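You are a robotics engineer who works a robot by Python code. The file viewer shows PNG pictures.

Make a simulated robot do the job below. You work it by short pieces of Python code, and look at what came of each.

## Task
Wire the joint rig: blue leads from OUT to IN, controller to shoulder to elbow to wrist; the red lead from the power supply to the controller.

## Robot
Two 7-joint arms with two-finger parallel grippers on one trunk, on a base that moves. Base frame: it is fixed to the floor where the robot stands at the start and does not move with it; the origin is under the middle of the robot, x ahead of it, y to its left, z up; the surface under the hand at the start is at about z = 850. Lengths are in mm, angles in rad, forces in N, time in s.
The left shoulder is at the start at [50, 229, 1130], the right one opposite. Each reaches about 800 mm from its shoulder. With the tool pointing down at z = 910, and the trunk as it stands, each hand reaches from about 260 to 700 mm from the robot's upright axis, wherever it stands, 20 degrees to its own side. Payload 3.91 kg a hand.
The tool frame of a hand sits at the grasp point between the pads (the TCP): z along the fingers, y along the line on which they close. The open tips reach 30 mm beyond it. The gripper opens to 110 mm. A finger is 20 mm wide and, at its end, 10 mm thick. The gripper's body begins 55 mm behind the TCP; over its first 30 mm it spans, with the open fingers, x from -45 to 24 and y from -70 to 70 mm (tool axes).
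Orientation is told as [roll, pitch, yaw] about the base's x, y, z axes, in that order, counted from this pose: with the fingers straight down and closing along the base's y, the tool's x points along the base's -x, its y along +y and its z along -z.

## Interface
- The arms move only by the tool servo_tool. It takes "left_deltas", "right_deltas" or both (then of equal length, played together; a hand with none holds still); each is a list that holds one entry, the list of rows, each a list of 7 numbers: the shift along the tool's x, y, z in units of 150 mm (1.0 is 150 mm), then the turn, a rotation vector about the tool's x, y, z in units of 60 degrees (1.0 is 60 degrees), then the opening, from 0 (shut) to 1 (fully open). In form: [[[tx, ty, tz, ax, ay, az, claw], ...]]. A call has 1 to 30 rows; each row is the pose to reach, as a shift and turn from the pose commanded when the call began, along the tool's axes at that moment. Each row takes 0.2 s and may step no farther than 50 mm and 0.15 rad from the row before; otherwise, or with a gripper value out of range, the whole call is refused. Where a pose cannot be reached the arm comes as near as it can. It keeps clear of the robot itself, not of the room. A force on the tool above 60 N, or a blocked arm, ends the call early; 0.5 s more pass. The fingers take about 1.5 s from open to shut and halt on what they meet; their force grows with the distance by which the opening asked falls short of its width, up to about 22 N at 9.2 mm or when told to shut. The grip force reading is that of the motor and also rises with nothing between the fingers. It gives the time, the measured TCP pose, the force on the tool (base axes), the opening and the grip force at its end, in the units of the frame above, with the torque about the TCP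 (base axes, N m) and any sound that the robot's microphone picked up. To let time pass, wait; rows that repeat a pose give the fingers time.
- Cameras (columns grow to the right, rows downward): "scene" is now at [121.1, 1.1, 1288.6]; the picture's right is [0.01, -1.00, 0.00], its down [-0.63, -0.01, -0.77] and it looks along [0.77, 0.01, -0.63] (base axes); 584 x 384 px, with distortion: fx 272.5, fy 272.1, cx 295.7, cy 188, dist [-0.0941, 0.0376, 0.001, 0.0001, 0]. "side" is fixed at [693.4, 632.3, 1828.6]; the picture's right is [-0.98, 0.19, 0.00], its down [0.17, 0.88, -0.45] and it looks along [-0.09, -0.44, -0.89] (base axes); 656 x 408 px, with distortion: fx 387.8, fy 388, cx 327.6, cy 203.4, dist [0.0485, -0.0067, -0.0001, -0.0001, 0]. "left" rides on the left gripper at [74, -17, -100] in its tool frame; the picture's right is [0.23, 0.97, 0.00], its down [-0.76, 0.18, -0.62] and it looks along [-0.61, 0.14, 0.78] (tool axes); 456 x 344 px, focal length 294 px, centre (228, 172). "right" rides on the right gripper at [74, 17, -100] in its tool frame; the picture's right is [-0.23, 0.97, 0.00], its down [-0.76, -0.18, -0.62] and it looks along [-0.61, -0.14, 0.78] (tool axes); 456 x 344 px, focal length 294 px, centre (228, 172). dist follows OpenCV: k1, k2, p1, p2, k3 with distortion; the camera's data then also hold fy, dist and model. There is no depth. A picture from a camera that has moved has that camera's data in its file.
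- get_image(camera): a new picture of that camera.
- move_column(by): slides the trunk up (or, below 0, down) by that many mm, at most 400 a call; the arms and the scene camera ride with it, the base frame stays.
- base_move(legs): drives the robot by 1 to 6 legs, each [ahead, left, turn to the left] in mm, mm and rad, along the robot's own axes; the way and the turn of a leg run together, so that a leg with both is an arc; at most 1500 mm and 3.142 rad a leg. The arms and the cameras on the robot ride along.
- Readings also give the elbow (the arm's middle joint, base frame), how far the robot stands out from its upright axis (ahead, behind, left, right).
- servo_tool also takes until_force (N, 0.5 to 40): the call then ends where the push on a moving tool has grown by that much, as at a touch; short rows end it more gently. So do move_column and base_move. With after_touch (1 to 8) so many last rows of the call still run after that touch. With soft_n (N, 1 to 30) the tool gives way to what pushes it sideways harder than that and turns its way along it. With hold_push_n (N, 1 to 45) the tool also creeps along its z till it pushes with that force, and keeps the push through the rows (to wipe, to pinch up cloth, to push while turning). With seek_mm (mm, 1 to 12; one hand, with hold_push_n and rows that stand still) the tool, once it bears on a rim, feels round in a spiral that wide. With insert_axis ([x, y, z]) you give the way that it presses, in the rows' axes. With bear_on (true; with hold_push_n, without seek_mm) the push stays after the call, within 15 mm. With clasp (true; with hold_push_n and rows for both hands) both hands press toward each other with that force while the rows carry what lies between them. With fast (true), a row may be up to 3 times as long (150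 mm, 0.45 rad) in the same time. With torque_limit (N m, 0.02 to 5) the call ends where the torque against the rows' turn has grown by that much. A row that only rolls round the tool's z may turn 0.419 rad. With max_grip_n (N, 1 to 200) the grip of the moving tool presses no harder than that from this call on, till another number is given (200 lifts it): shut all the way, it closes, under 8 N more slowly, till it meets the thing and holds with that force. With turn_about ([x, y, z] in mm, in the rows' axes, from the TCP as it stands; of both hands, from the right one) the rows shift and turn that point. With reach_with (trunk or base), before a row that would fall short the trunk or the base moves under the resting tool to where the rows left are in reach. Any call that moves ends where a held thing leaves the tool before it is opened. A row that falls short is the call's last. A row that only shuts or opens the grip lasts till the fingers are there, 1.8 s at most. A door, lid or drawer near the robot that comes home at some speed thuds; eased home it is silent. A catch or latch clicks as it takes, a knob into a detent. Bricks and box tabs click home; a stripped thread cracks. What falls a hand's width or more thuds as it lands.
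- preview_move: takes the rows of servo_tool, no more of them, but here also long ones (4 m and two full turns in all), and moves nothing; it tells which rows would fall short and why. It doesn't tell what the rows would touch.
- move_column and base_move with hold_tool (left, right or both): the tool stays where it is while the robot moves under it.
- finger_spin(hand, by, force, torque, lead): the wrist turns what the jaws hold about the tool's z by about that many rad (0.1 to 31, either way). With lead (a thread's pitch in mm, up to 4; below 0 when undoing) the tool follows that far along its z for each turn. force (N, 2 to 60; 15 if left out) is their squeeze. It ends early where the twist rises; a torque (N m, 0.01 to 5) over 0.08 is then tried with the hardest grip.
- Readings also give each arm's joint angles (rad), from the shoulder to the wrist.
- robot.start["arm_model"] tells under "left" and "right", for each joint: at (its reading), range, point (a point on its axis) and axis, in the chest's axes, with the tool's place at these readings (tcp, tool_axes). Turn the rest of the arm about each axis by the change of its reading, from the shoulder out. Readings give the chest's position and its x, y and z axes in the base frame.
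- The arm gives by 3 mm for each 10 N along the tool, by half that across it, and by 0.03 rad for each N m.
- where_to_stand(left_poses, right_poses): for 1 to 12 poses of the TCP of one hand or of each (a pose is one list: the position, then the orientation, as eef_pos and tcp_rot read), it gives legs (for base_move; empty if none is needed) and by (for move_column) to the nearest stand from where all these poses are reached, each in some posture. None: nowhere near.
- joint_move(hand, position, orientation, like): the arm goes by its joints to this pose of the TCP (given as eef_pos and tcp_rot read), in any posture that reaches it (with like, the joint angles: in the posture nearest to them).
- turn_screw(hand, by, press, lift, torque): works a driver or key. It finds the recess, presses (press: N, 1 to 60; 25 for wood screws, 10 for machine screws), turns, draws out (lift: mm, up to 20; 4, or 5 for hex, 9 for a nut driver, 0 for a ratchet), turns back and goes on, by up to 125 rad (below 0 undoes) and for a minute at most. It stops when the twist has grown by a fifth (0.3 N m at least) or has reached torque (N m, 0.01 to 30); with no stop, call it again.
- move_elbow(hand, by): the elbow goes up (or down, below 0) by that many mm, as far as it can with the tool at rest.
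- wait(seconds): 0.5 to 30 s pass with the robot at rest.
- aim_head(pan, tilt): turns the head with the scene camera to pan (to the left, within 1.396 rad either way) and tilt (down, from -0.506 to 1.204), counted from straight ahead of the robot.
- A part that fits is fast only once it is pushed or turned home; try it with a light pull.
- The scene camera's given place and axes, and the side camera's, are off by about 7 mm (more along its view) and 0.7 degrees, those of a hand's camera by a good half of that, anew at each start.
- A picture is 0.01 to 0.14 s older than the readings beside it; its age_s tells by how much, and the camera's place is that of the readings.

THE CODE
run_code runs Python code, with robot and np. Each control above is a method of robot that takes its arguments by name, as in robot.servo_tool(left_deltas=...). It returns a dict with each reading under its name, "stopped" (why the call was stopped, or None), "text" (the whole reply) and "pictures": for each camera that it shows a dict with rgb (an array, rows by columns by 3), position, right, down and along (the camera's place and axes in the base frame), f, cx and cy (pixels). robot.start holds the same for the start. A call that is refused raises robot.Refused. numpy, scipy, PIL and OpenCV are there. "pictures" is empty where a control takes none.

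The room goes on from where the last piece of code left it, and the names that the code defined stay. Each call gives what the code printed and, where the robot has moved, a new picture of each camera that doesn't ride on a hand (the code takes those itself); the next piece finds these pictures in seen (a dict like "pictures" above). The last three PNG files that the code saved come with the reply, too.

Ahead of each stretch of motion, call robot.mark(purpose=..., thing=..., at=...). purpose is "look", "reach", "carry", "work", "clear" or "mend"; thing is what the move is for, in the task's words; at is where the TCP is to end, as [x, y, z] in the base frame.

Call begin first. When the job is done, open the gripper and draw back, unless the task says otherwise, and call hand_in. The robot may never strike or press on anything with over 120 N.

Request:
begin()

```text
The code runs in /workdir/runs/start0.
time: 0.0
left_eef_pos: [316.6, 270.9, 1207.3]
left_tcp_rot: [0.0, 0.0, -0.001]
left_wrist_force: [0.4, 0.2, 0.1]
left_ft_torque: [0.03, 0.03, 0.01]
left_grip_width: 110.2
left_grip_force: 0.1
left_joint angles: [-0.129, 2.255, 0.731, 1.934, -0.73, 1.738, -2.396]
left_elbow: [90.9, 460.9, 1332.6]
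right_eef_pos: [351.9, -30.7, 1205.6]
right_tcp_rot: [0.002, 0.001, -0.001]
right_wrist_force: [-0.8, 0.7, -0.4]
right_ft_torque: [0.03, 0.03, -0.01]
right_grip_width: 110.1
right_grip_force: 0.0
right_joint angles: [2.0, 0.288, -1.199, 1.628, -1.086, 2.0, -1.613]
right_elbow: [319.5, -300.2, 1264.2]
trunk travel left (down, up): [-350.0, 153.0]
robot x, y, heading: [-1.1, 2.3, 0.006]
stands out: [400.0, 295.0, 535.0, 364.0]
chest position: [-0.3, 1.0, 1130.5]
chest axes: [[1.0, 0.0, 0.0], [0.0, 1.0, 0.0], [0.0, 0.0, 1.0]]
head pan, tilt: [0.012, 0.686]
at 0 s; pictures: scene, side
```

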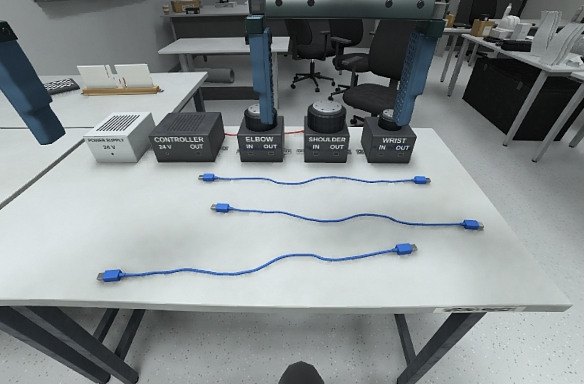

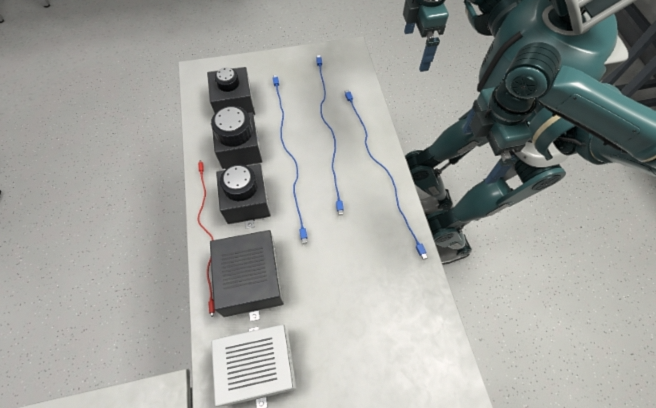

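```python
import numpy as np, cv2
from PIL import Image
print(robot.start.keys())
for k,v in robot.start.items():
    if k not in('pictures','text'): print(k,v)
P=robot.start['pictures']
for k,v in P.items():
    print(k,{a:b for a,b in v.items() if a!='rgb'})
def up(img,box,s,name):
    x0,y0,x1,y1=box
    c=cv2.resize(img[y0:y1,x0:x1],None,fx=s,fy=s,interpolation=cv2.INTER_CUBIC)
    Image.fromarray(c).save(name)
up(P['scene']['rgb'],(70,90,450,200),4,'a.png')
up(P['side']['rgb'],(160,30,460,408),3,'b.png')
l=robot.get_image(camera='left'); r=robot.get_image(camera='right')
print(l.keys())
L=l['pictures']['left']; R=r['pictures']['right']
print({a:b for a,b in L.items() if a!='rgb'})
Image.fromarray(cv2.resize(np.hstack([L['rgb'],R['rgb']]),None,fx=2,fy=2,interpolation=cv2.INTER_CUBIC)).save('c.png')
```

```text
dict_keys(['stopped', 'text', 'time', 'left_eef_pos', 'left_tcp_rot', 'left_wrist_force', 'left_ft_torque', 'left_grip_width', 'left_grip_force', 'left_joint angles', 'left_elbow', 'right_eef_pos', 'right_tcp_rot', 'right_wrist_force', 'right_ft_torque', 'right_grip_width', 'right_grip_force', 'right_joint angles', 'right_elbow', 'trunk travel left (down, up)', 'robot x, y, heading', 'stands out', 'chest position', 'chest axes', 'head pan, tilt', 'pictures', 'arm_model'])
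stopped None
time 0.0
left_eef_pos [316.6, 270.9, 1207.3]
left_tcp_rot [0.0, 0.0, -0.001]
left_wrist_force [0.4, 0.2, 0.1]
left_ft_torque [0.03, 0.03, 0.01]
left_grip_width 110.2
left_grip_force 0.1
left_joint angles [-0.129, 2.255, 0.731, 1.934, -0.73, 1.738, -2.396]
left_elbow [90.9, 460.9, 1332.6]
right_eef_pos [351.9, -30.7, 1205.6]
right_tcp_rot [0.002, 0.001, -0.001]
right_wrist_force [-0.8, 0.7, -0.4]
right_ft_torque [0.03, 0.03, -0.01]
right_grip_width 110.1
right_grip_force 0.0
right_joint angles [2.0, 0.288, -1.199, 1.628, -1.086, 2.0, -1.613]
right_elbow [319.5, -300.2, 1264.2]
trunk travel left (down, up) [-350.0, 153.0]
robot x, y, heading [-1.1, 2.3, 0.006]
stands out [400.0, 295.0, 535.0, 364.0]
chest position [-0.3, 1.0, 1130.5]
chest axes [[1.0, 0.0, 0.0], [0.0, 1.0, 0.0], [0.0, 0.0, 1.0]]
head pan, tilt [0.012, 0.686]
arm_model {'left': {'at': [-0.12898, 2.25531, 0.73059, 1.93382, -0.73007, 1.7387, -2.39564], 'range': [[-1.15192, 2.96706], [-0.40143, 2.56563], [-2.56563, 2.56563], [0.03491, 2.51327], [-2.86234, 2.86234], [-2.00713, 2.00713], [-3.00197, 3.00197]], 'point': [[50.0, 164.6, 0.0], [50.0, 229.0, 0.0], [57.6, 301.1, 58.3], [91.3, 460.7, 202.7], [168.0, 408.0, 233.4], [315.7, 271.4, 267.5], [315.7, 271.3, 212.5]], 'axis': [[0.0, -1.0, 0.0], [0.9917, 0.0, -0.1287], [-0.0814, -0.7748, -0.627], [0.5875, 0.4709, -0.6581], [-0.7238, 0.6695, -0.1671], [0.6792, 0.734, -0.0007], [0.0005, 0.0005, 1.0]], 'slides': [False, False, False, False, False, False, False], 'tcp': [315.6, 271.3, 77.5], 'tool_axes': [[-1.0, 0.0007, 0.0005], [0.0007, 1.0, -0.0005], [-0.0005, -0.0005, -1.0]]}, 'right': {'at': [1.99997, 0.28728, -1.19904, 1.62839, -1.08612, 1.99927, -1.61199], 'range': [[-1.15192, 2.96706], [-0.40143, 2.56563], [-2.56563, 2.56563], [0.03491, 2.51327],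 [-2.86234, 2.86234], [-2.00713, 2.00713], [-3.00197, 3.00197]], 'point': [[50.0, -164.6, 0.0], [50.0, -229.0, 0.0], [131.1, -255.3, 37.1], [322.1, -299.0, 132.5], [343.3, -216.4, 180.9], [351.2, -31.1, 265.9], [351.2, -31.0, 210.9]], 'axis': [[0.0, -1.0, 0.0], [0.4161, 0.0, -0.9093], [0.8721, -0.2833, 0.399], [-0.4812, -0.3483, 0.8044], [0.0386, 0.9084, 0.4164], [-0.9991, 0.0425, -0.0002], [0.0002, 0.001, -1.0]], 'slides': [False, False, False, False, False, False, False], 'tcp': [351.2, -30.9, 75.9], 'tool_axes': [[-1.0, 0.0012, -0.0002], [0.0012, 1.0, 0.001], [0.0002, 0.001, -1.0]]}}
scene {'position': array([1.2110e+02, 1.1000e+00, 1.2886e+03]), 'right': array([ 0.0125, -0.9999,  0.    ]), 'down': array([-0.6329, -0.0079, -0.7742]), 'along': array([ 0.7742,  0.0097, -0.6329]), 'f': 272.5, 'cx': 295.7, 'cy': 188.0, 'fy': 272.1, 'dist': array([-0.0941,  0.0376,  0.001 ,  0.0001,  0.    ]), 'model': 'radial', 'age_s': 0.04}
right {'position': array([ 276.8,  -13.1, 1305.5]), 'right': array([0.2278, 0.9737, 0.001 ]), 'down': array([ 0.762 , -0.179 ,  0.6224]), 'along': array([ 0.6062, -0.141 , -0.7827]), 'f': 293.5, 'cx': 228.0, 'cy': 172.0, 'age_s': 0.049}
left {'position': array([ 240.7,  254.4, 1307. ]), 'right': array([-2.264e-01,  9.740e-01,  9.000e-04]), 'down': array([0.7615, 0.1764, 0.6237]), 'along': array([ 0.6074,  0.1419, -0.7816]), 'f': 293.5, 'cx': 228.0, 'cy': 172.0, 'age_s': 0.029}
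side {'position': array([ 693.4,  632.3, 1828.6]), 'right': array([-0.9816,  0.191 ,  0.    ]), 'down': array([ 0.1705,  0.8763, -0.4506]), 'along': array([-0.0861, -0.4423, -0.8927]), 'f': 387.8, 'cx': 327.6, 'cy': 203.4, 'fy': 388.0, 'dist': array([ 0.0485, -0.0067, -0.0001, -0.0001,  0.    ]), 'model': 'radial', 'age_s': 0.074}
dict_keys(['stopped', 'text', 'taken', 'pictures'])
{'position': array([ 240.7,  254.4, 1307. ]), 'right': array([-2.264e-01,  9.740e-01,  9.000e-04]), 'down': array([0.7615, 0.1764, 0.6237]), 'along': array([ 0.6074,  0.1419, -0.7816]), 'f': 293.5, 'cx': 228.0, 'cy': 172.0, 'age_s': 0.029}
at 0 s; pictures: a.png, b.png, c.png
```

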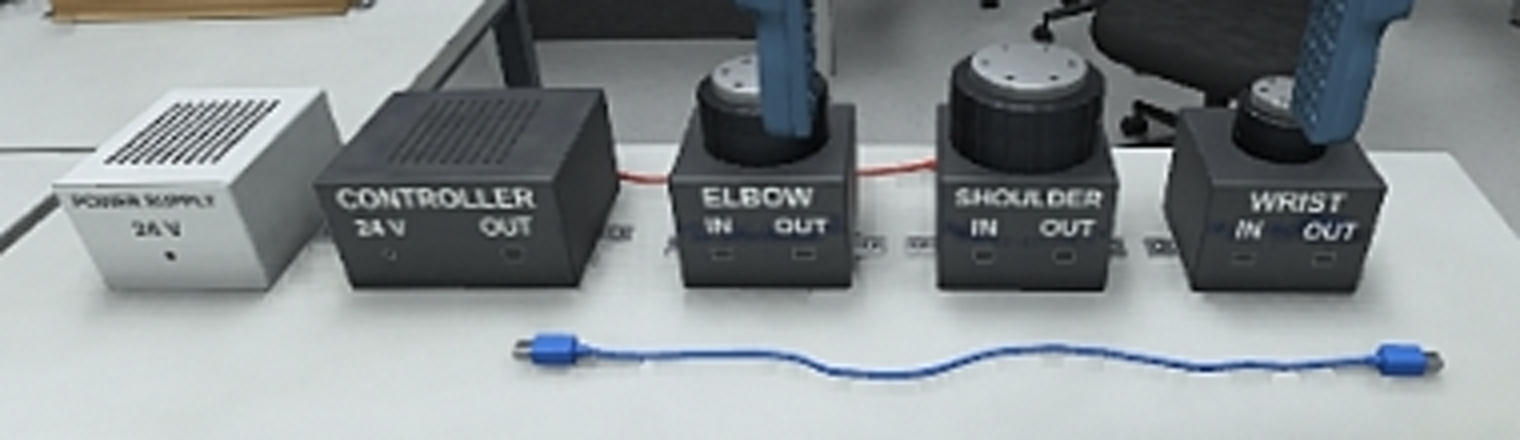

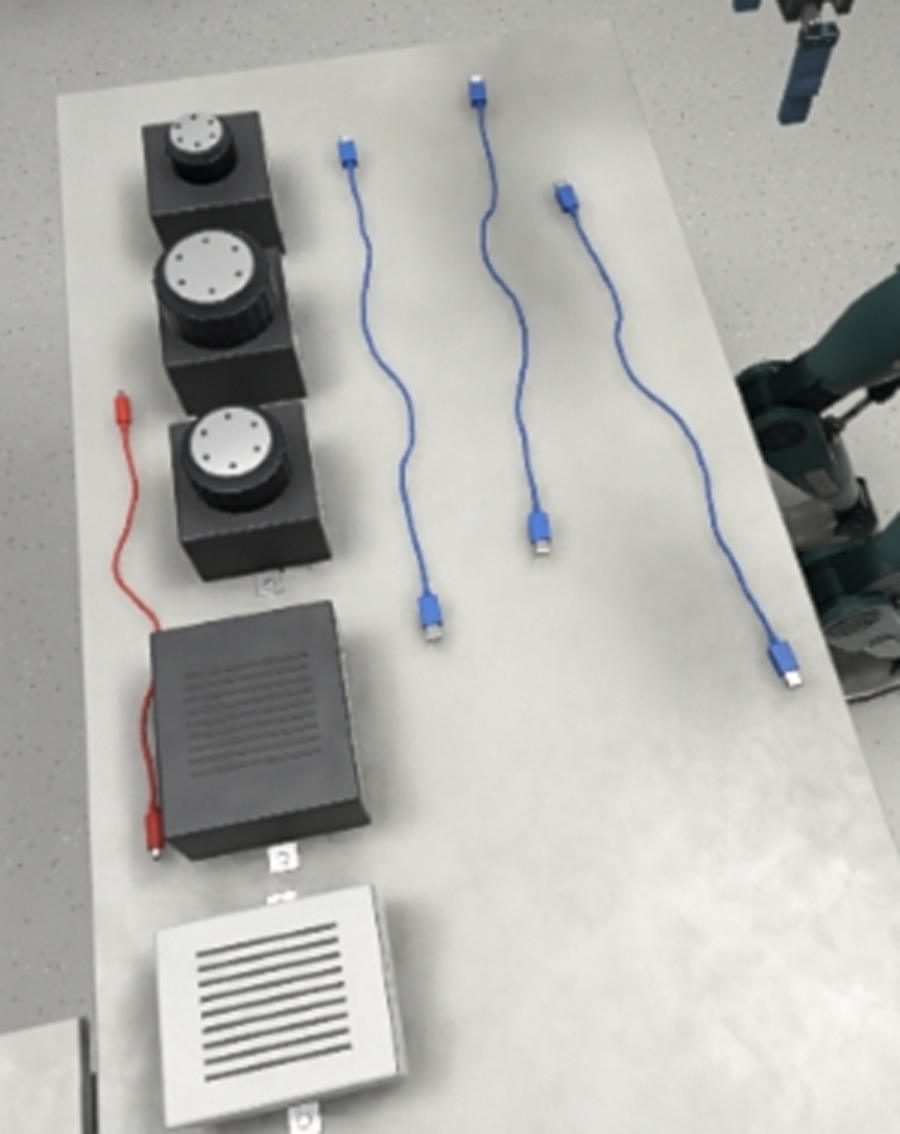

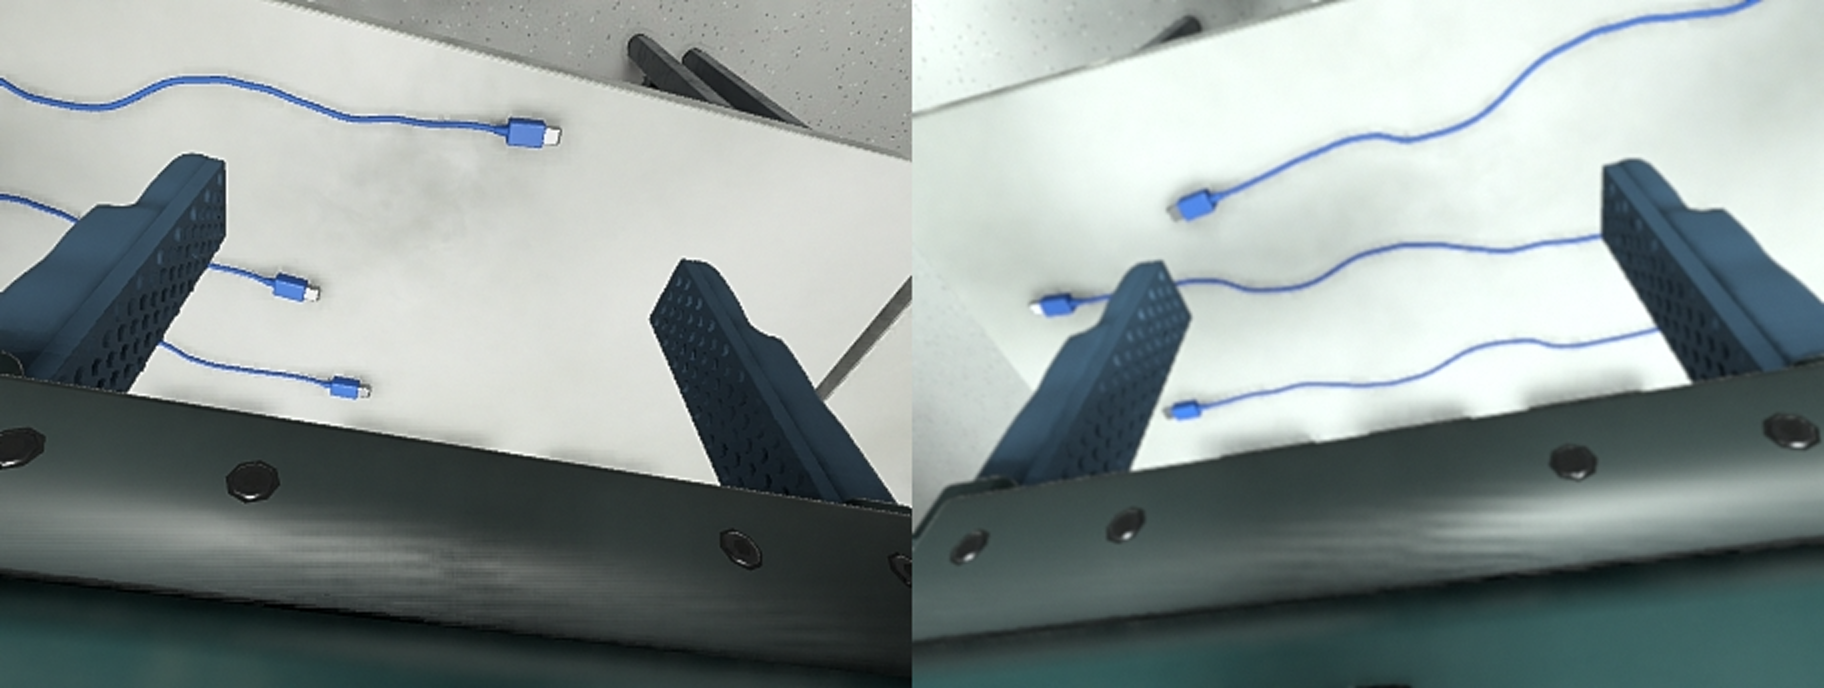

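```python
from scipy.spatial.transform import Rotation as Rot
def Kd(c):
    K=np.array([[c['f'],0,c['cx']],[0,c.get('fy',c['f']),c['cy']],[0,0,1.]])
    d=np.array(c.get('dist',np.zeros(5)),float)
    return K,d
def Rc(c): return np.array([c['right'],c['down'],c['along']],float).T
def ray(c,u,v):
    K,d=Kd(c)
    p=cv2.undistortPointsIter(np.array([[[u,v]]],float),K,d,None,None,(3,100,1e-9))[0,0]
    r=Rc(c)@np.array([p[0],p[1],1.]); return np.array(c['position'],float), r/np.linalg.norm(r)
def onplane(c,u,v,val,ax=2):
    o,r=ray(c,u,v); return o+r*(val-o[ax])/r[ax]
def proj(c,X):
    K,d=Kd(c); X=np.atleast_2d(np.array(X,float))
    Y=(X-c['position'])@Rc(c)
    return cv2.projectPoints(Y,np.zeros(3),np.zeros(3),K,d)[0][:,0]
def tri(obs):
    A=np.zeros((3,3));b=np.zeros(3);rs=[]
    for c,u,v in obs:
        o,r=ray(c,u,v);M=np.eye(3)-np.outer(r,r);A+=M;b+=M@o;rs.append((o,M))
    X=np.linalg.solve(A,b); return X,[np.linalg.norm(M@(X-o)) for o,M in rs]
np.set_printoptions(precision=1,suppress=True)
S=P['scene'];D=P['side']
def blobs(c,color='blue',er=3):
    im=c['rgb'].astype(int)
    if color=='blue': m=(im[...,2]-im[...,0]>70)&(im[...,2]>120)
    else: m=(im[...,0]-im[...,2]>60)&(im[...,0]-im[...,1]>60)
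    m=m.astype(np.uint8)
    m2=cv2.morphologyEx(m,cv2.MORPH_OPEN,np.ones((er,er),np.uint8))
    n,lab,st,ce=cv2.connectedComponentsWithStats(m2)
    return [(ce[i],st[i,4]) for i in range(1,n)]
for nm,c,er in(('scene',S,4),('side',D,4),('L',L,5),('R',R,5)):
    print(nm)
    for ce,a in blobs(c,er=er): print(ce,a,onplane(c,*ce,856))
for ce,a in blobs(D,'red',3): print('red',ce,a,onplane(D,*ce,856))
up(L['rgb'],(235,45,295,85),14,'a.png')
up(S['rgb'],(85,125,250,170),9,'b.png')
up(S['rgb'],(230,125,420,170),8,'c.png')
```

```text
scene
[209.  177.4] 62 [692.  238.9 856. ]
[420.9 180. ] 68 [ 688.5 -324.3  856. ]
[222.9 207.6] 89 [576.5 175.9 856. ]
[471.9 223.5] 71 [ 530.2 -387.1  856. ]
[404.7 248.7] 117 [ 461.1 -212.6  856. ]
[111.6 275.3] 141 [389.7 346.9 856. ]
side
[276.5  81.5] 24 [ 679.5 -326.3  856. ]
[349.5  96. ] 20 [ 455.  -219.7  856. ]
[340.3 206. ] 49 [566.1 165.3 856. ]
[303.6 233.5] 54 [680.7 227.5 856. ]
[421.1 249.1] 50 [382.8 330.3 856. ]
L
[262.4  66.5] 203 [378.5 340.8 856. ]
[144.1 143.9] 137 [561.9 172.2 856. ]
[172.1 193.9] 105 [674.7 235.7 856. ]
R
[142.3 102. ] 187 [ 449.6 -197.7  856. ]
[ 72.2 152.9] 128 [ 514.5 -365.6  856. ]
[137.3 205. ] 108 [ 668.7 -304.4  856. ]
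red [200.4 167.2] 47 [942.9 -37.5 856. ]
red [210.8 305.7] 50 [936.  372.5 856. ]
at 0 s; pictures: a.png, b.png, c.png
```

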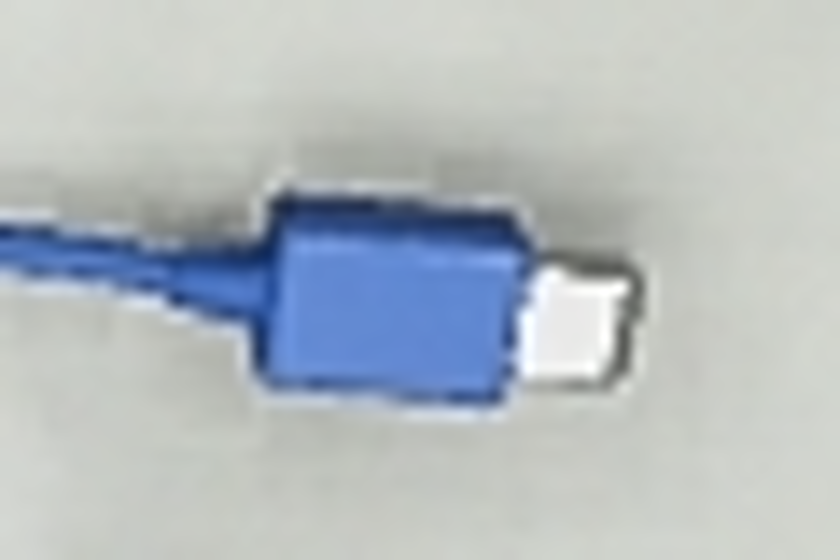

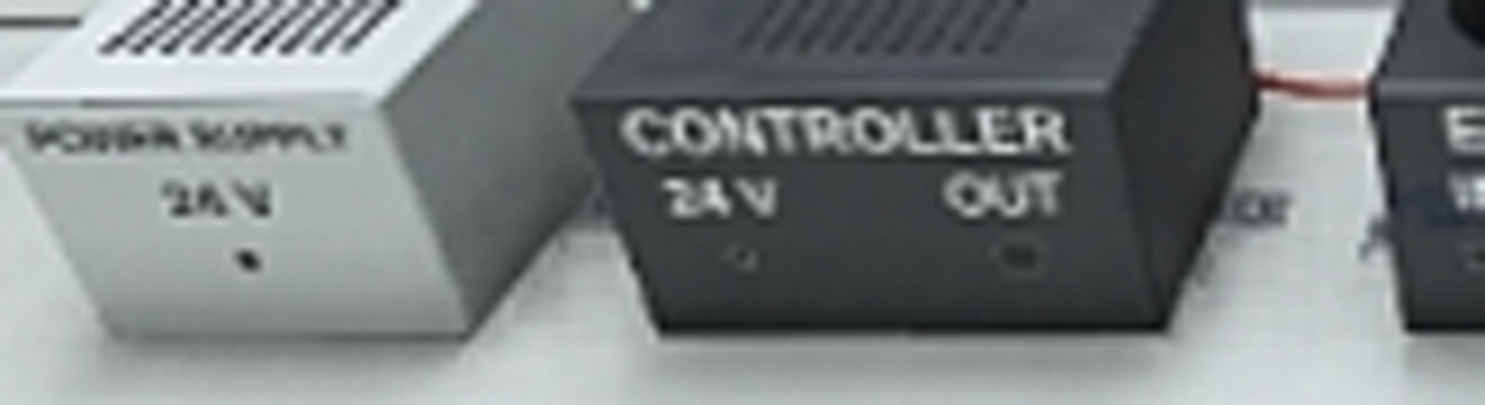

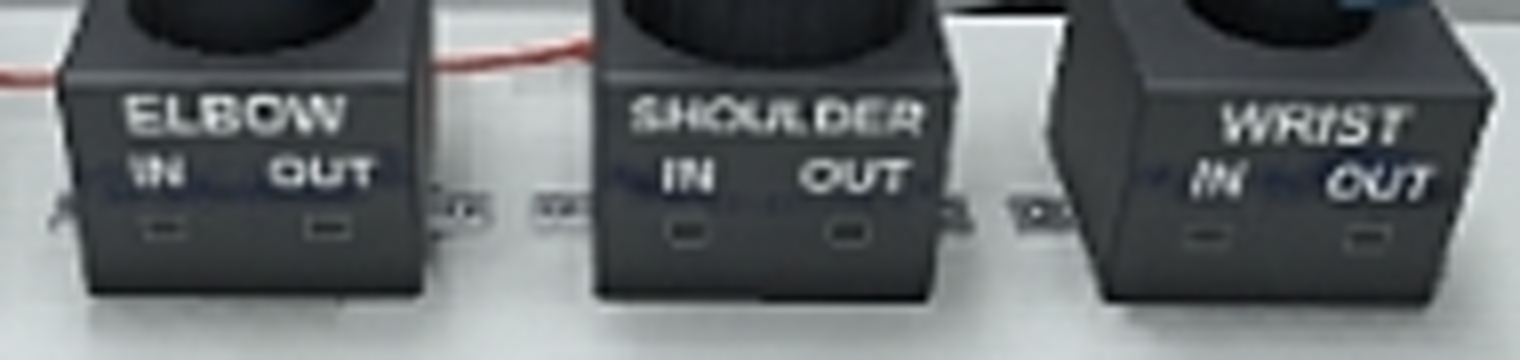

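```python
obs={
'A_l':[(S,209,177.4),(D,303.6,233.5),(L,172.1,193.9)],
'A_r':[(S,420.9,180),(D,276.5,81.5),(R,137.3,205)],
'B_l':[(S,222.9,207.6),(D,340.3,206),(L,144.1,143.9)],
'B_r':[(S,471.9,223.5),(D,319.2,60.7),(R,72.2,152.9)],
'C_l':[(S,111.6,275.3),(D,421.1,249.1),(L,262.4,66.5)],
'C_r':[(S,404.7,248.7),(D,349.0,96),(R,142.3,102)]}
for k,o in obs.items():
    X,e=tri(o); print(k,X,np.array(e), tri(o[:2])[0], tri(o[1:])[0])
def sp(u,v,box,s): return (box[0]+(u+.5)/s-.5, box[1]+(v+.5)/s-.5)
b1=(85,125);b2=(230,125)
print('front bottom edges')
for nm,p in [('ps_l',sp(112,335,b1,9)),('ps_r',sp(468,335,b1,9)),('c_l',sp(660,335,b1,9)),('c_r',sp(1165,333,b1,9)),('e_l',sp(90,296,b2,8)),('e_r',sp(422,297,b2,8)),('s_l',sp(596,300,b2,8)),('s_r',sp(930,301,b2,8)),('w_l',sp(1105,303,b2,8)),('w_r',sp(1432,304,b2,8))]:
    print(nm,onplane(S,*p,855))
sockpx={'ps':sp(247,260,b1,9),'c24':sp(740,257,b1,9),'cout':sp(1020,257,b1,9),'ein':sp(165,228,b2,8),'eout':sp(327,229,b2,8),'sin':sp(688,232,b2,8),'sout':sp(848,233,b2,8),'win':sp(1207,236,b2,8),'wout':sp(1368,238,b2,8)}
for k,p in sockpx.items(): print(k,np.array(p),onplane(S,*p,770,0))
print('tops',onplane(S,*sp(572,97,b1,9),770,0),onplane(S,*sp(1110,95,b1,9),770,0),onplane(S,*sp(598,80,b2,8),770,0))
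print('table',[onplane(S,*p,855) for p in[(0,301),(292,305),(572,306),(432,128)]])
print('table side',[onplane(D,*p,855) for p in[(179,62),(364,37),(490,408),(192,400),(406,157)]])
d=lambda u,v: sp(u,v,(160,30),3)
print('ctrl top',[onplane(D,*d(*p),945) for p in[(150,633),(330,601),(360,797),(163,836)]])
print('elbow top',[onplane(D,*d(*p),945) for p in[(170,424),(302,403),(320,515),(181,542)]])
print('sh top',[onplane(D,*d(*p),945) for p in[(163,357),(293,338)]])
print('ps top',[onplane(D,*d(*p),945) for p in[(156,934),(371,886),(398,1072),(167,1127)]])
print('red',[onplane(D,*d(*p),858) for p in[(122,393),(124,428),(135,490),(117,570),(158,625),(150,690),(146,735),(153,810),(156,858)]])
up(D['rgb'],(185,150,245,330),6,'a.png')
up(D['rgb'],(380,20,656,290),4,'b.png')
```

```text
A_l [678.3 233.4 861.5] [4.  4.2 6.9] [680.1 232.7 866. ] [679.1 231.6 854.6]
A_r [ 677.  -315.1  859.3] [ 5.6  6.3 11.8] [ 679.6 -319.3  862.8] [ 677.2 -315.2  854.9]
B_l [564.7 171.1 862.2] [3.7 3.7 6.1] [566.9 171.  865.9] [565.1 168.4 854.4]
B_r [ 521.7 -377.4  859.9] [ 4.9  7.8 12.6] [ 524.6 -382.5  863. ] [ 521.6 -379.3  854.5]
C_l [381.4 336.8 865.7] [2.2 5.6 6.2] [384.4 335.7 867.6] [380.7 335.9 859.9]
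C_r [ 454.3 -205.7  862.4] [ 3.4  8.1 11.2] [ 457.8 -211.8  862.3] [ 454.2 -204.1  861.8]
front bottom edges
ps_l [769.2 605.  855. ]
ps_r [768.6 479.2 855. ]
c_l [768.4 413.  855. ]
c_r [769.4 244.9 855. ]
e_l [769.6 166.7 855. ]
e_r [769.9  47.5 855. ]
s_l [768.8 -14.6 855. ]
s_r [ 770.1 -134.   855. ]
w_l [ 770.1 -197.   855. ]
w_r [ 772.3 -317.2  855. ]
ps [112.  153.4] [770.  545.  883.5]
c24 [166.8 153.1] [770.  377.9 883.6]
cout [197.9 153.1] [770.  286.4 883.3]
ein [250.2 153.1] [770.  136.7 883.5]
eout [270.4 153.2] [770.   79.8 883.3]
sin [315.6 153.6] [770.  -46.2 883. ]
sout [335.6 153.7] [ 770.  -102.1  883.2]
win [380.4 154.1] [ 770.  -228.5  883.8]
wout [400.6 154.3] [ 770. -286.  884.]
tops [770.  414.3 941.3] [770.  246.1 940.4] [770.  -13.7 942.2]
table [array([336.3, 516.4, 855. ]), array([343.3,  10.1, 855. ]), array([ 339.4, -468.2,  855. ]), array([ 997.3, -475. ,  855. ])]
table side [array([ 991.8, -473.6,  855. ]), array([ 346.4, -474.3,  855. ]), array([346.5, 709.6, 855. ]), array([986.5, 570.2, 855. ]), array([340.2,  42.4, 855. ])]
ctrl top [array([908. , 239.2, 945. ]), array([762.3, 239.3, 945. ]), array([759.8, 403.3, 945. ]), array([907. , 403.4, 945. ])]
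elbow top [array([879.5,  43.7, 945. ]), array([762.8,  43.8, 945. ]), array([760.8, 158.8, 945. ]), array([878.1, 161.9, 945. ])]
sh top [array([880.9, -29.2, 945. ]), array([762.7, -28.1, 945. ])]
ps top [array([915.6, 471.6, 945. ]), array([760.5, 469.2, 945. ]), array([759.1, 592.9, 945. ]), array([914.4, 594.8, 945. ])]
red [array([941.4, -58.9, 858. ]), array([941.5, -18. , 858. ]), array([934.8,  52.7, 858. ]), array([954.9, 133. , 858. ]), array([921.8, 194.2, 858. ]), array([932. , 253.6, 858. ]), array([937.4, 293.1, 858. ]), array([934.9, 358.1, 858. ]), array([934.5, 397.4, 858. ])]
at 0 s; pictures: a.png, b.png
```

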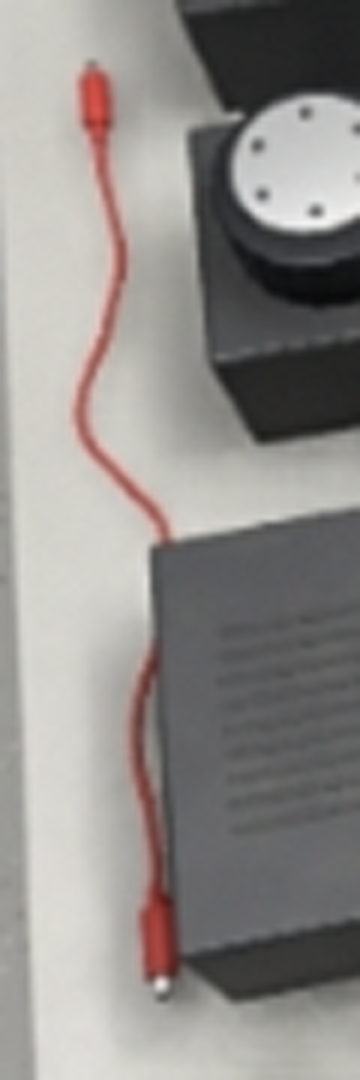

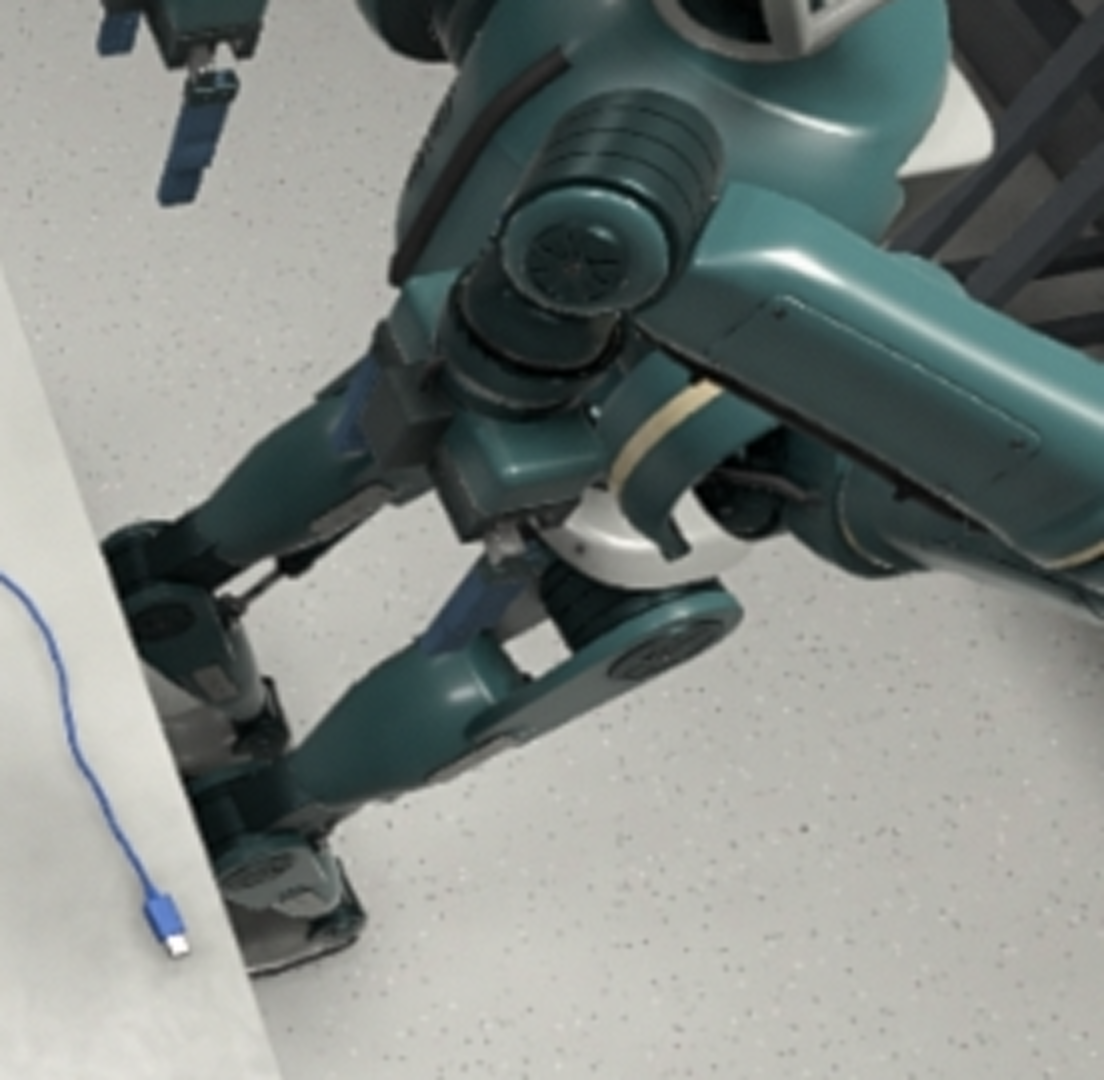

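```python
R0=np.diag([-1.,1,-1])
def Rrpy(r): return Rot.from_euler('xyz',r).as_matrix()@R0
def rpy(Rm): return Rot.from_matrix(Rm@R0).as_euler('xyz')
dg=np.pi/180
def pose(tip,yaw,tilt,back=27):
    Rm=Rrpy([0,-tilt*dg,yaw*dg]); return list(np.array(tip)-back*Rm[:,2])+[0,-tilt*dg,yaw*dg]
def wts(**k):
    try:
        r=robot.where_to_stand(**k); return {a:b for a,b in r.items() if a not in('pictures','stopped')}
    except Exception as e: return str(e)
for t in (0,15,30,45):
    print('tilt',t)
    print(' redL',wts(left_poses=[pose((935,378,856),90,t)]))
    print(' redR',wts(right_poses=[pose((941,-38,856),-90,t)]))
    print(' redR by left',wts(left_poses=[pose((941,-38,856),-90,t)]))
    print(' lead1',wts(left_poses=[pose((678,233,856),90,t),pose((750,283,880),0,t)],right_poses=[pose((677,-315,856),-90,t),pose((750,-46,880),0,t)]))
    print(' lead2',wts(left_poses=[pose((565,171,856),90,t),pose((750,135,880),0,t)],right_poses=[pose((522,-378,856),-90,t),pose((750,-102,880),0,t)]))
    print(' lead3',wts(left_poses=[pose((381,337,856),90,t),pose((750,80,880),0,t)],right_poses=[pose((454,-205,856),-100,t),pose((750,-228,880),0,t)]))
```

```text
tilt 0
 redL {'text': 'legs: [[150.0, 375.0, 0.0], [0.0, 0.0, -1.571]]\nby: 0.0', 'legs': [[150.0, 375.0, 0.0], [0.0, 0.0, -1.571]], 'by': 0.0}
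 redR {'text': 'legs: [[150.0, -75.0, 0.0], [0.0, 0.0, 1.571]]\nby: 0.0', 'legs': [[150.0, -75.0, 0.0], [0.0, 0.0, 1.571]], 'by': 0.0}
 redR by left {'text': 'legs: [[1050.0, -750.0, 0.0], [0.0, 0.0, 0.262]]\nby: 0.0', 'legs': [[1050.0, -750.0, 0.0], [0.0, 0.0, 0.262]], 'by': 0.0}
 lead1 {'text': 'legs: [[150.0, 75.0, 0.0]]\nby: 0.0', 'legs': [[150.0, 75.0, 0.0]], 'by': 0.0}
 lead2 {'text': 'legs: [[150.0, 0.0, 0.0]]\nby: 0.0', 'legs': [[150.0, 0.0, 0.0]], 'by': 0.0}
 lead3 {'text': 'legs: [[150.0, -75.0, 0.0]]\nby: 0.0', 'legs': [[150.0, -75.0, 0.0]], 'by': 0.0}
tilt 15
 redL {'text': 'legs: [[150.0, 300.0, 0.0], [0.0, 0.0, -1.571]]\nby: 0.0', 'legs': [[150.0, 300.0, 0.0], [0.0, 0.0, -1.571]], 'by': 0.0}
 redR {'text': 'legs: [[150.0, 0.0, 0.0], [0.0, 0.0, 1.571]]\nby: 0.0', 'legs': [[150.0, 0.0, 0.0], [0.0, 0.0, 1.571]], 'by': 0.0}
 redR by left {'text': 'legs: [[150.0, 75.0, 0.0], [0.0, 0.0, -1.571]]\nby: 0.0', 'legs': [[150.0, 75.0, 0.0], [0.0, 0.0, -1.571]], 'by': 0.0}
 lead1 {'text': 'legs: [[150.0, 75.0, 0.0]]\nby: 0.0', 'legs': [[150.0, 75.0, 0.0]], 'by': 0.0}
 lead2 {'text': 'legs: [[150.0, 0.0, 0.0]]\nby: 0.0', 'legs': [[150.0, 0.0, 0.0]], 'by': 0.0}
 lead3 {'text': 'legs: [[150.0, -75.0, 0.0]]\nby: 0.0', 'legs': [[150.0, -75.0, 0.0]], 'by': 0.0}
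tilt 30
 redL {'text': 'legs: [[150.0, 300.0, 0.0], [0.0, 0.0, -1.571]]\nby: -100.0', 'legs': [[150.0, 300.0, 0.0], [0.0, 0.0, -1.571]], 'by': -100.0}
 redR {'text': 'legs: [[150.0, 0.0, 0.0], [0.0, 0.0, 1.571]]\nby: -100.0', 'legs': [[150.0, 0.0, 0.0], [0.0, 0.0, 1.571]], 'by': -100.0}
 redR by left {'text': 'legs: [[150.0, 75.0, 0.0], [0.0, 0.0, -1.571]]\nby: -100.0', 'legs': [[150.0, 75.0, 0.0], [0.0, 0.0, -1.571]], 'by': -100.0}
 lead1 {'text': 'legs: [[150.0, 0.0, 0.0]]\nby: -100.0', 'legs': [[150.0, 0.0, 0.0]], 'by': -100.0}
 lead2 {'text': 'legs: [[150.0, 0.0, 0.0]]\nby: 0.0', 'legs': [[150.0, 0.0, 0.0]], 'by': 0.0}
 lead3 {'text': 'legs: [[150.0, -150.0, 0.0]]\nby: 0.0', 'legs': [[150.0, -150.0, 0.0]], 'by': 0.0}
tilt 45
 redL {'text': 'legs: [[150.0, 225.0, 0.0], [0.0, 0.0, -1.571]]\nby: -100.0', 'legs': [[150.0, 225.0, 0.0], [0.0, 0.0, -1.571]], 'by': -100.0}
 redR {'text': 'legs: [[150.0, 75.0, 0.0], [0.0, 0.0, 1.571]]\nby: -100.0', 'legs': [[150.0, 75.0, 0.0], [0.0, 0.0, 1.571]], 'by': -100.0}
 redR by left {'text': 'legs: [[150.0, 150.0, 0.0], [0.0, 0.0, -1.571]]\nby: -100.0', 'legs': [[150.0, 150.0, 0.0], [0.0, 0.0, -1.571]], 'by': -100.0}
 lead1 {'text': 'legs: [[150.0, -75.0, 0.0]]\nby: -100.0', 'legs': [[150.0, -75.0, 0.0]], 'by': -100.0}
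 lead2 {'text': 'legs: [[75.0, 0.0, 0.0]]\nby: -100.0', 'legs': [[75.0, 0.0, 0.0]], 'by': -100.0}
 lead3 {'text': 'legs: [[75.0, -75.0, 0.0]]\nby: 0.0', 'legs': [[75.0, -75.0, 0.0]], 'by': 0.0}
at 0 s; pictures: scene, side
```

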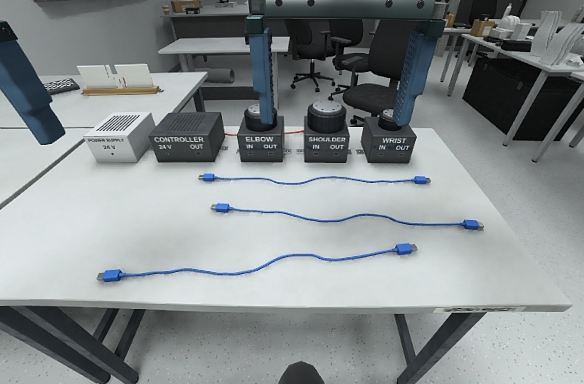

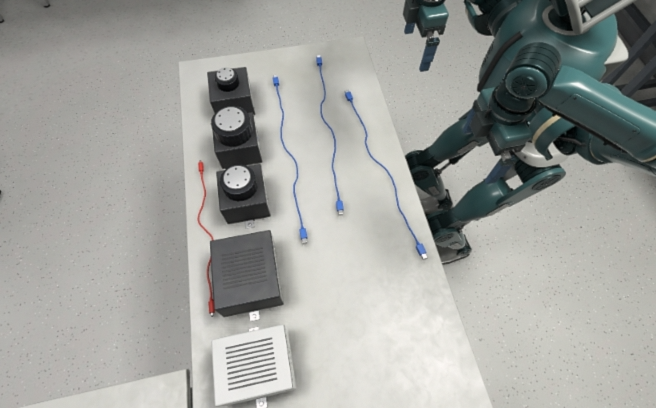

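```python
from scipy.optimize import least_squares
AM=robot.start['arm_model']
def fk(h,q,full=False):
    m=AM[h]; Rm=np.eye(3); t=np.zeros(3); pts=[]
    for i in range(7):
        a=np.array(m['axis'][i]);a=a/np.linalg.norm(a);p=np.array(m['point'][i])
        pts.append(Rm@p+t)
        Ri=Rot.from_rotvec(a*(q[i]-m['at'][i])).as_matrix()
        t=t+Rm@(p-Ri@p); Rm=Rm@Ri
    T=Rm@np.array(m['tcp'])+t; RR=Rm@np.array(m['tool_axes']).T
    return (T,RR,np.array(pts)) if full else (T,RR)
def ik(h,p,Rm,base,q0=None,w=0.02):
    bx,by,bh,bz=base
    Rb=Rot.from_euler('z',bh).as_matrix()
    pl=Rb.T@(np.array(p)-[bx,by,bz]); Rl=Rb.T@Rm
    rg=np.array(AM[h]['range']); mid=rg.mean(1); hw=(rg[:,1]-rg[:,0])/2
    q0=np.array(AM[h]['at'] if q0 is None else q0)
    def f(q):
        T,RR=fk(h,q)
        return np.r_[(T-pl),200*Rot.from_matrix(RR@Rl.T).as_rotvec(),w*50*((q-mid)/hw)**5]
    s=least_squares(f,np.clip(q0,rg[:,0]+.011,rg[:,1]-.011),bounds=(rg[:,0]+.01,rg[:,1]-.01),max_nfev=60)
    T,RR,pts=fk(h,s.x,True)
    return s.x,np.linalg.norm(s.fun[:6]),np.min(np.minimum(s.x-rg[:,0],rg[:,1]-s.x)),Rb@pts[3]+[bx,by,bz]
def pr(h,ps,base):
    q=None
    for p in ps:
        q,e,mg,el=ik(h,p[:3],Rrpy(p[3:]),base,q)
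        print('  ',h,np.round(p[:3]),'err %.1f marg %.2f'%(e,mg),' '.join('%.2f'%x for x in q),el)
t=25
for base in [(140,0,0,1130),(140,0,0,1080),(140,50,0,1130)]:
    print(base)
    pr('left',[pose((678,233,856),90,t),pose((750,283,880),0,t),pose((565,171,856),90,t),pose((750,135,880),0,t),pose((381,337,856),90,t),pose((750,80,880),0,t)],base)
    pr('right',[pose((677,-315,856),-90,t),pose((750,-46,880),0,t),pose((522,-378,856),-90,t),pose((750,-102,880),0,t),pose((454,-205,856),-100,t),pose((750,-228,880),0,t)],base)
a=cv2.resize(L['rgb'][60:200,50:150],None,fx=7,fy=7,interpolation=cv2.INTER_CUBIC);b=cv2.resize(L['rgb'][110:250,310:410],None,fx=7,fy=7,interpolation=cv2.INTER_CUBIC)
g=lambda x,ga=0.6:(255*(x/255.)**ga).astype(np.uint8)
Image.fromarray(g(np.hstack([a,b]))).save('a.png')
a=cv2.resize(R['rgb'][110:250,50:150],None,fx=7,fy=7,interpolation=cv2.INTER_CUBIC);b=cv2.resize(R['rgb'][60:200,330:430],None,fx=7,fy=7,interpolation=cv2.INTER_CUBIC)
Image.fromarray(g(np.hstack([a,b]))).save('b.png')
```

```text
(140, 0, 0, 1130)
   left [678. 222. 880.] err 63.4 marg 0.01 -1.14 2.56 0.81 1.68 -1.52 1.19 -0.61 [ 437.9  388.4 1228.1]
   left [739. 283. 904.] err 0.0 marg 0.02 -1.13 2.50 0.67 1.50 -1.47 0.68 -2.34 [ 427.2  405.7 1224.7]
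   left [565. 160. 880.] err 56.1 marg 0.01 -1.14 2.56 0.90 2.01 -1.54 1.28 -0.28 [ 437.9  387.4 1229.7]
   left [739. 135. 904.] err 56.2 marg 0.01 -1.14 2.56 0.84 1.70 -1.72 0.70 -1.96 [ 437.9  388.  1228.7]
   left [381. 326. 880.] err 17.0 marg 0.01 -0.88 2.22 0.38 2.50 -1.83 1.34 -0.13 [ 350.8  471.5 1238.5]
   left [739.  80. 904.] err 88.5 marg 0.01 -1.14 2.56 0.89 1.77 -1.77 0.68 -1.88 [ 437.9  387.5 1229.5]
   right [ 677. -304.  880.] err 0.0 marg 0.44 1.64 0.64 -1.94 1.40 -1.78 1.56 -0.79 [ 449.7 -399.1 1141.1]
   right [739. -46. 904.] err 0.0 marg 0.67 1.57 0.27 -1.74 1.32 -1.93 1.20 -1.98 [ 494.  -292.9 1126.2]
   right [ 522. -367.  880.] err 0.0 marg 0.36 1.66 1.15 -1.95 2.07 -1.94 1.65 -0.62 [ 332.9 -504.8 1135.9]
   right [ 739. -102.  904.] err 0.0 marg 0.82 1.57 0.43 -1.74 1.42 -1.94 1.19 -2.04 [ 480.3 -339.4 1125.6]
   right [ 456. -194.  880.] err 0.0 marg 0.31 1.77 0.60 -2.07 2.20 -1.59 1.59 0.17 [ 452.3 -389.6 1173.3]
   right [ 739. -228.  904.] err 0.0 marg 0.74 1.55 0.73 -1.71 1.51 -1.91 1.12 -2.26 [ 433.3 -422.  1123.2]
(140, 0, 0, 1080)
   left [678. 222. 880.] err 47.9 marg 0.01 -1.14 2.56 0.93 1.63 -1.50 1.36 -0.65 [ 437.9  387.1 1180.2]
   left [739. 283. 904.] err 0.0 marg 0.10 -1.05 2.46 0.73 1.51 -1.42 0.80 -2.40 [ 413.2  414.2 1191.2]
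   left [565. 160. 880.] err 40.4 marg 0.01 -1.14 2.56 1.04 1.98 -1.48 1.46 -0.30 [ 437.7  386.1 1182.1]
   left [739. 135. 904.] err 39.7 marg 0.01 -1.14 2.56 0.97 1.66 -1.65 0.86 -2.04 [ 437.8  386.7 1180.9]
   left [381. 326. 880.] err 26.1 marg 0.01 -0.86 2.01 0.65 2.50 -1.66 1.63 -0.30 [ 308.   504.7 1160.9]
   left [739.  80. 904.] err 72.5 marg 0.01 -1.14 2.56 1.01 1.73 -1.70 0.81 -1.95 [ 437.8  386.3 1181.6]
   right [ 677. -304.  880.] err 0.0 marg 0.40 1.78 0.64 -1.99 1.42 -1.68 1.61 -0.82 [ 445.1 -400.4 1125.2]
   right [739. -46. 904.] err 0.0 marg 0.68 1.67 0.28 -1.73 1.34 -1.85 1.26 -2.01 [ 492.4 -295.1 1106.1]
   right [ 522. -367.  880.] err 0.0 marg 0.29 1.87 1.16 -2.02 2.10 -1.82 1.71 -0.65 [ 326.1 -506.2 1113.7]
   right [ 739. -102.  904.] err 0.0 marg 0.76 1.66 0.43 -1.72 1.44 -1.85 1.25 -2.07 [ 478.5 -341.5 1104.2]
   right [ 456. -194.  880.] err 0.0 marg 0.28 1.95 0.60 -2.07 2.23 -1.43 1.60 0.13 [ 440.  -390.2 1169.5]
   right [ 739. -228.  904.] err 0.0 marg 0.71 1.65 0.74 -1.70 1.53 -1.83 1.20 -2.29 [ 431.2 -424.  1096.8]
(140, 50, 0, 1130)
   left [678. 222. 880.] err 88.1 marg 0.01 -1.14 2.56 0.86 1.74 -1.53 1.16 -0.54 [ 437.9  437.7 1229.1]
   left [739. 283. 904.] err 7.3 marg 0.01 -1.14 2.56 0.73 1.55 -1.55 0.70 -2.19 [ 437.8  439.3 1226.9]
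   left [565. 160. 880.] err 86.7 marg 0.01 -1.14 2.56 0.95 2.04 -1.53 1.23 -0.24 [ 437.9  436.8 1230.6]
   left [739. 135. 904.] err 85.5 marg 0.01 -1.14 2.56 0.89 1.76 -1.76 0.68 -1.89 [ 437.9  437.5 1229.4]
   left [381. 326. 880.] err 15.2 marg 0.01 -1.06 2.41 0.61 2.50 -1.73 1.37 0.07 [ 405.9  477.2 1232.8]
   left [739.  80. 904.] err 120.3 marg 0.01 -1.14 2.56 0.93 1.81 -1.80 0.65 -1.82 [ 437.9  437.1 1230.2]
   right [ 677. -304.  880.] err 0.0 marg 0.46 1.62 0.74 -1.90 1.38 -1.83 1.55 -0.89 [ 431.  -375.  1135.6]
   right [739. -46. 904.] err 0.0 marg 0.81 1.57 0.41 -1.74 1.41 -1.94 1.19 -2.03 [ 482.1 -284.6 1125.8]
   right [ 522. -367.  880.] err 0.0 marg 0.37 1.59 1.28 -1.86 2.02 -2.00 1.64 -0.79 [ 296.4 -470.8 1126.5]
   right [ 739. -102.  904.] err 0.0 marg 0.84 1.56 0.56 -1.73 1.48 -1.94 1.16 -2.11 [ 463.5 -326.1 1124.3]
   right [ 456. -194.  880.] err 0.0 marg 0.26 1.76 0.80 -2.08 2.26 -1.68 1.64 0.05 [ 416.4 -389.1 1163.6]
   right [ 739. -228.  904.] err 0.0 marg 0.62 1.56 0.83 -1.72 1.50 -1.87 1.08 -2.38 [ 412.9 -395.3 1123.6]
at 0 s; pictures: a.png, b.png
```

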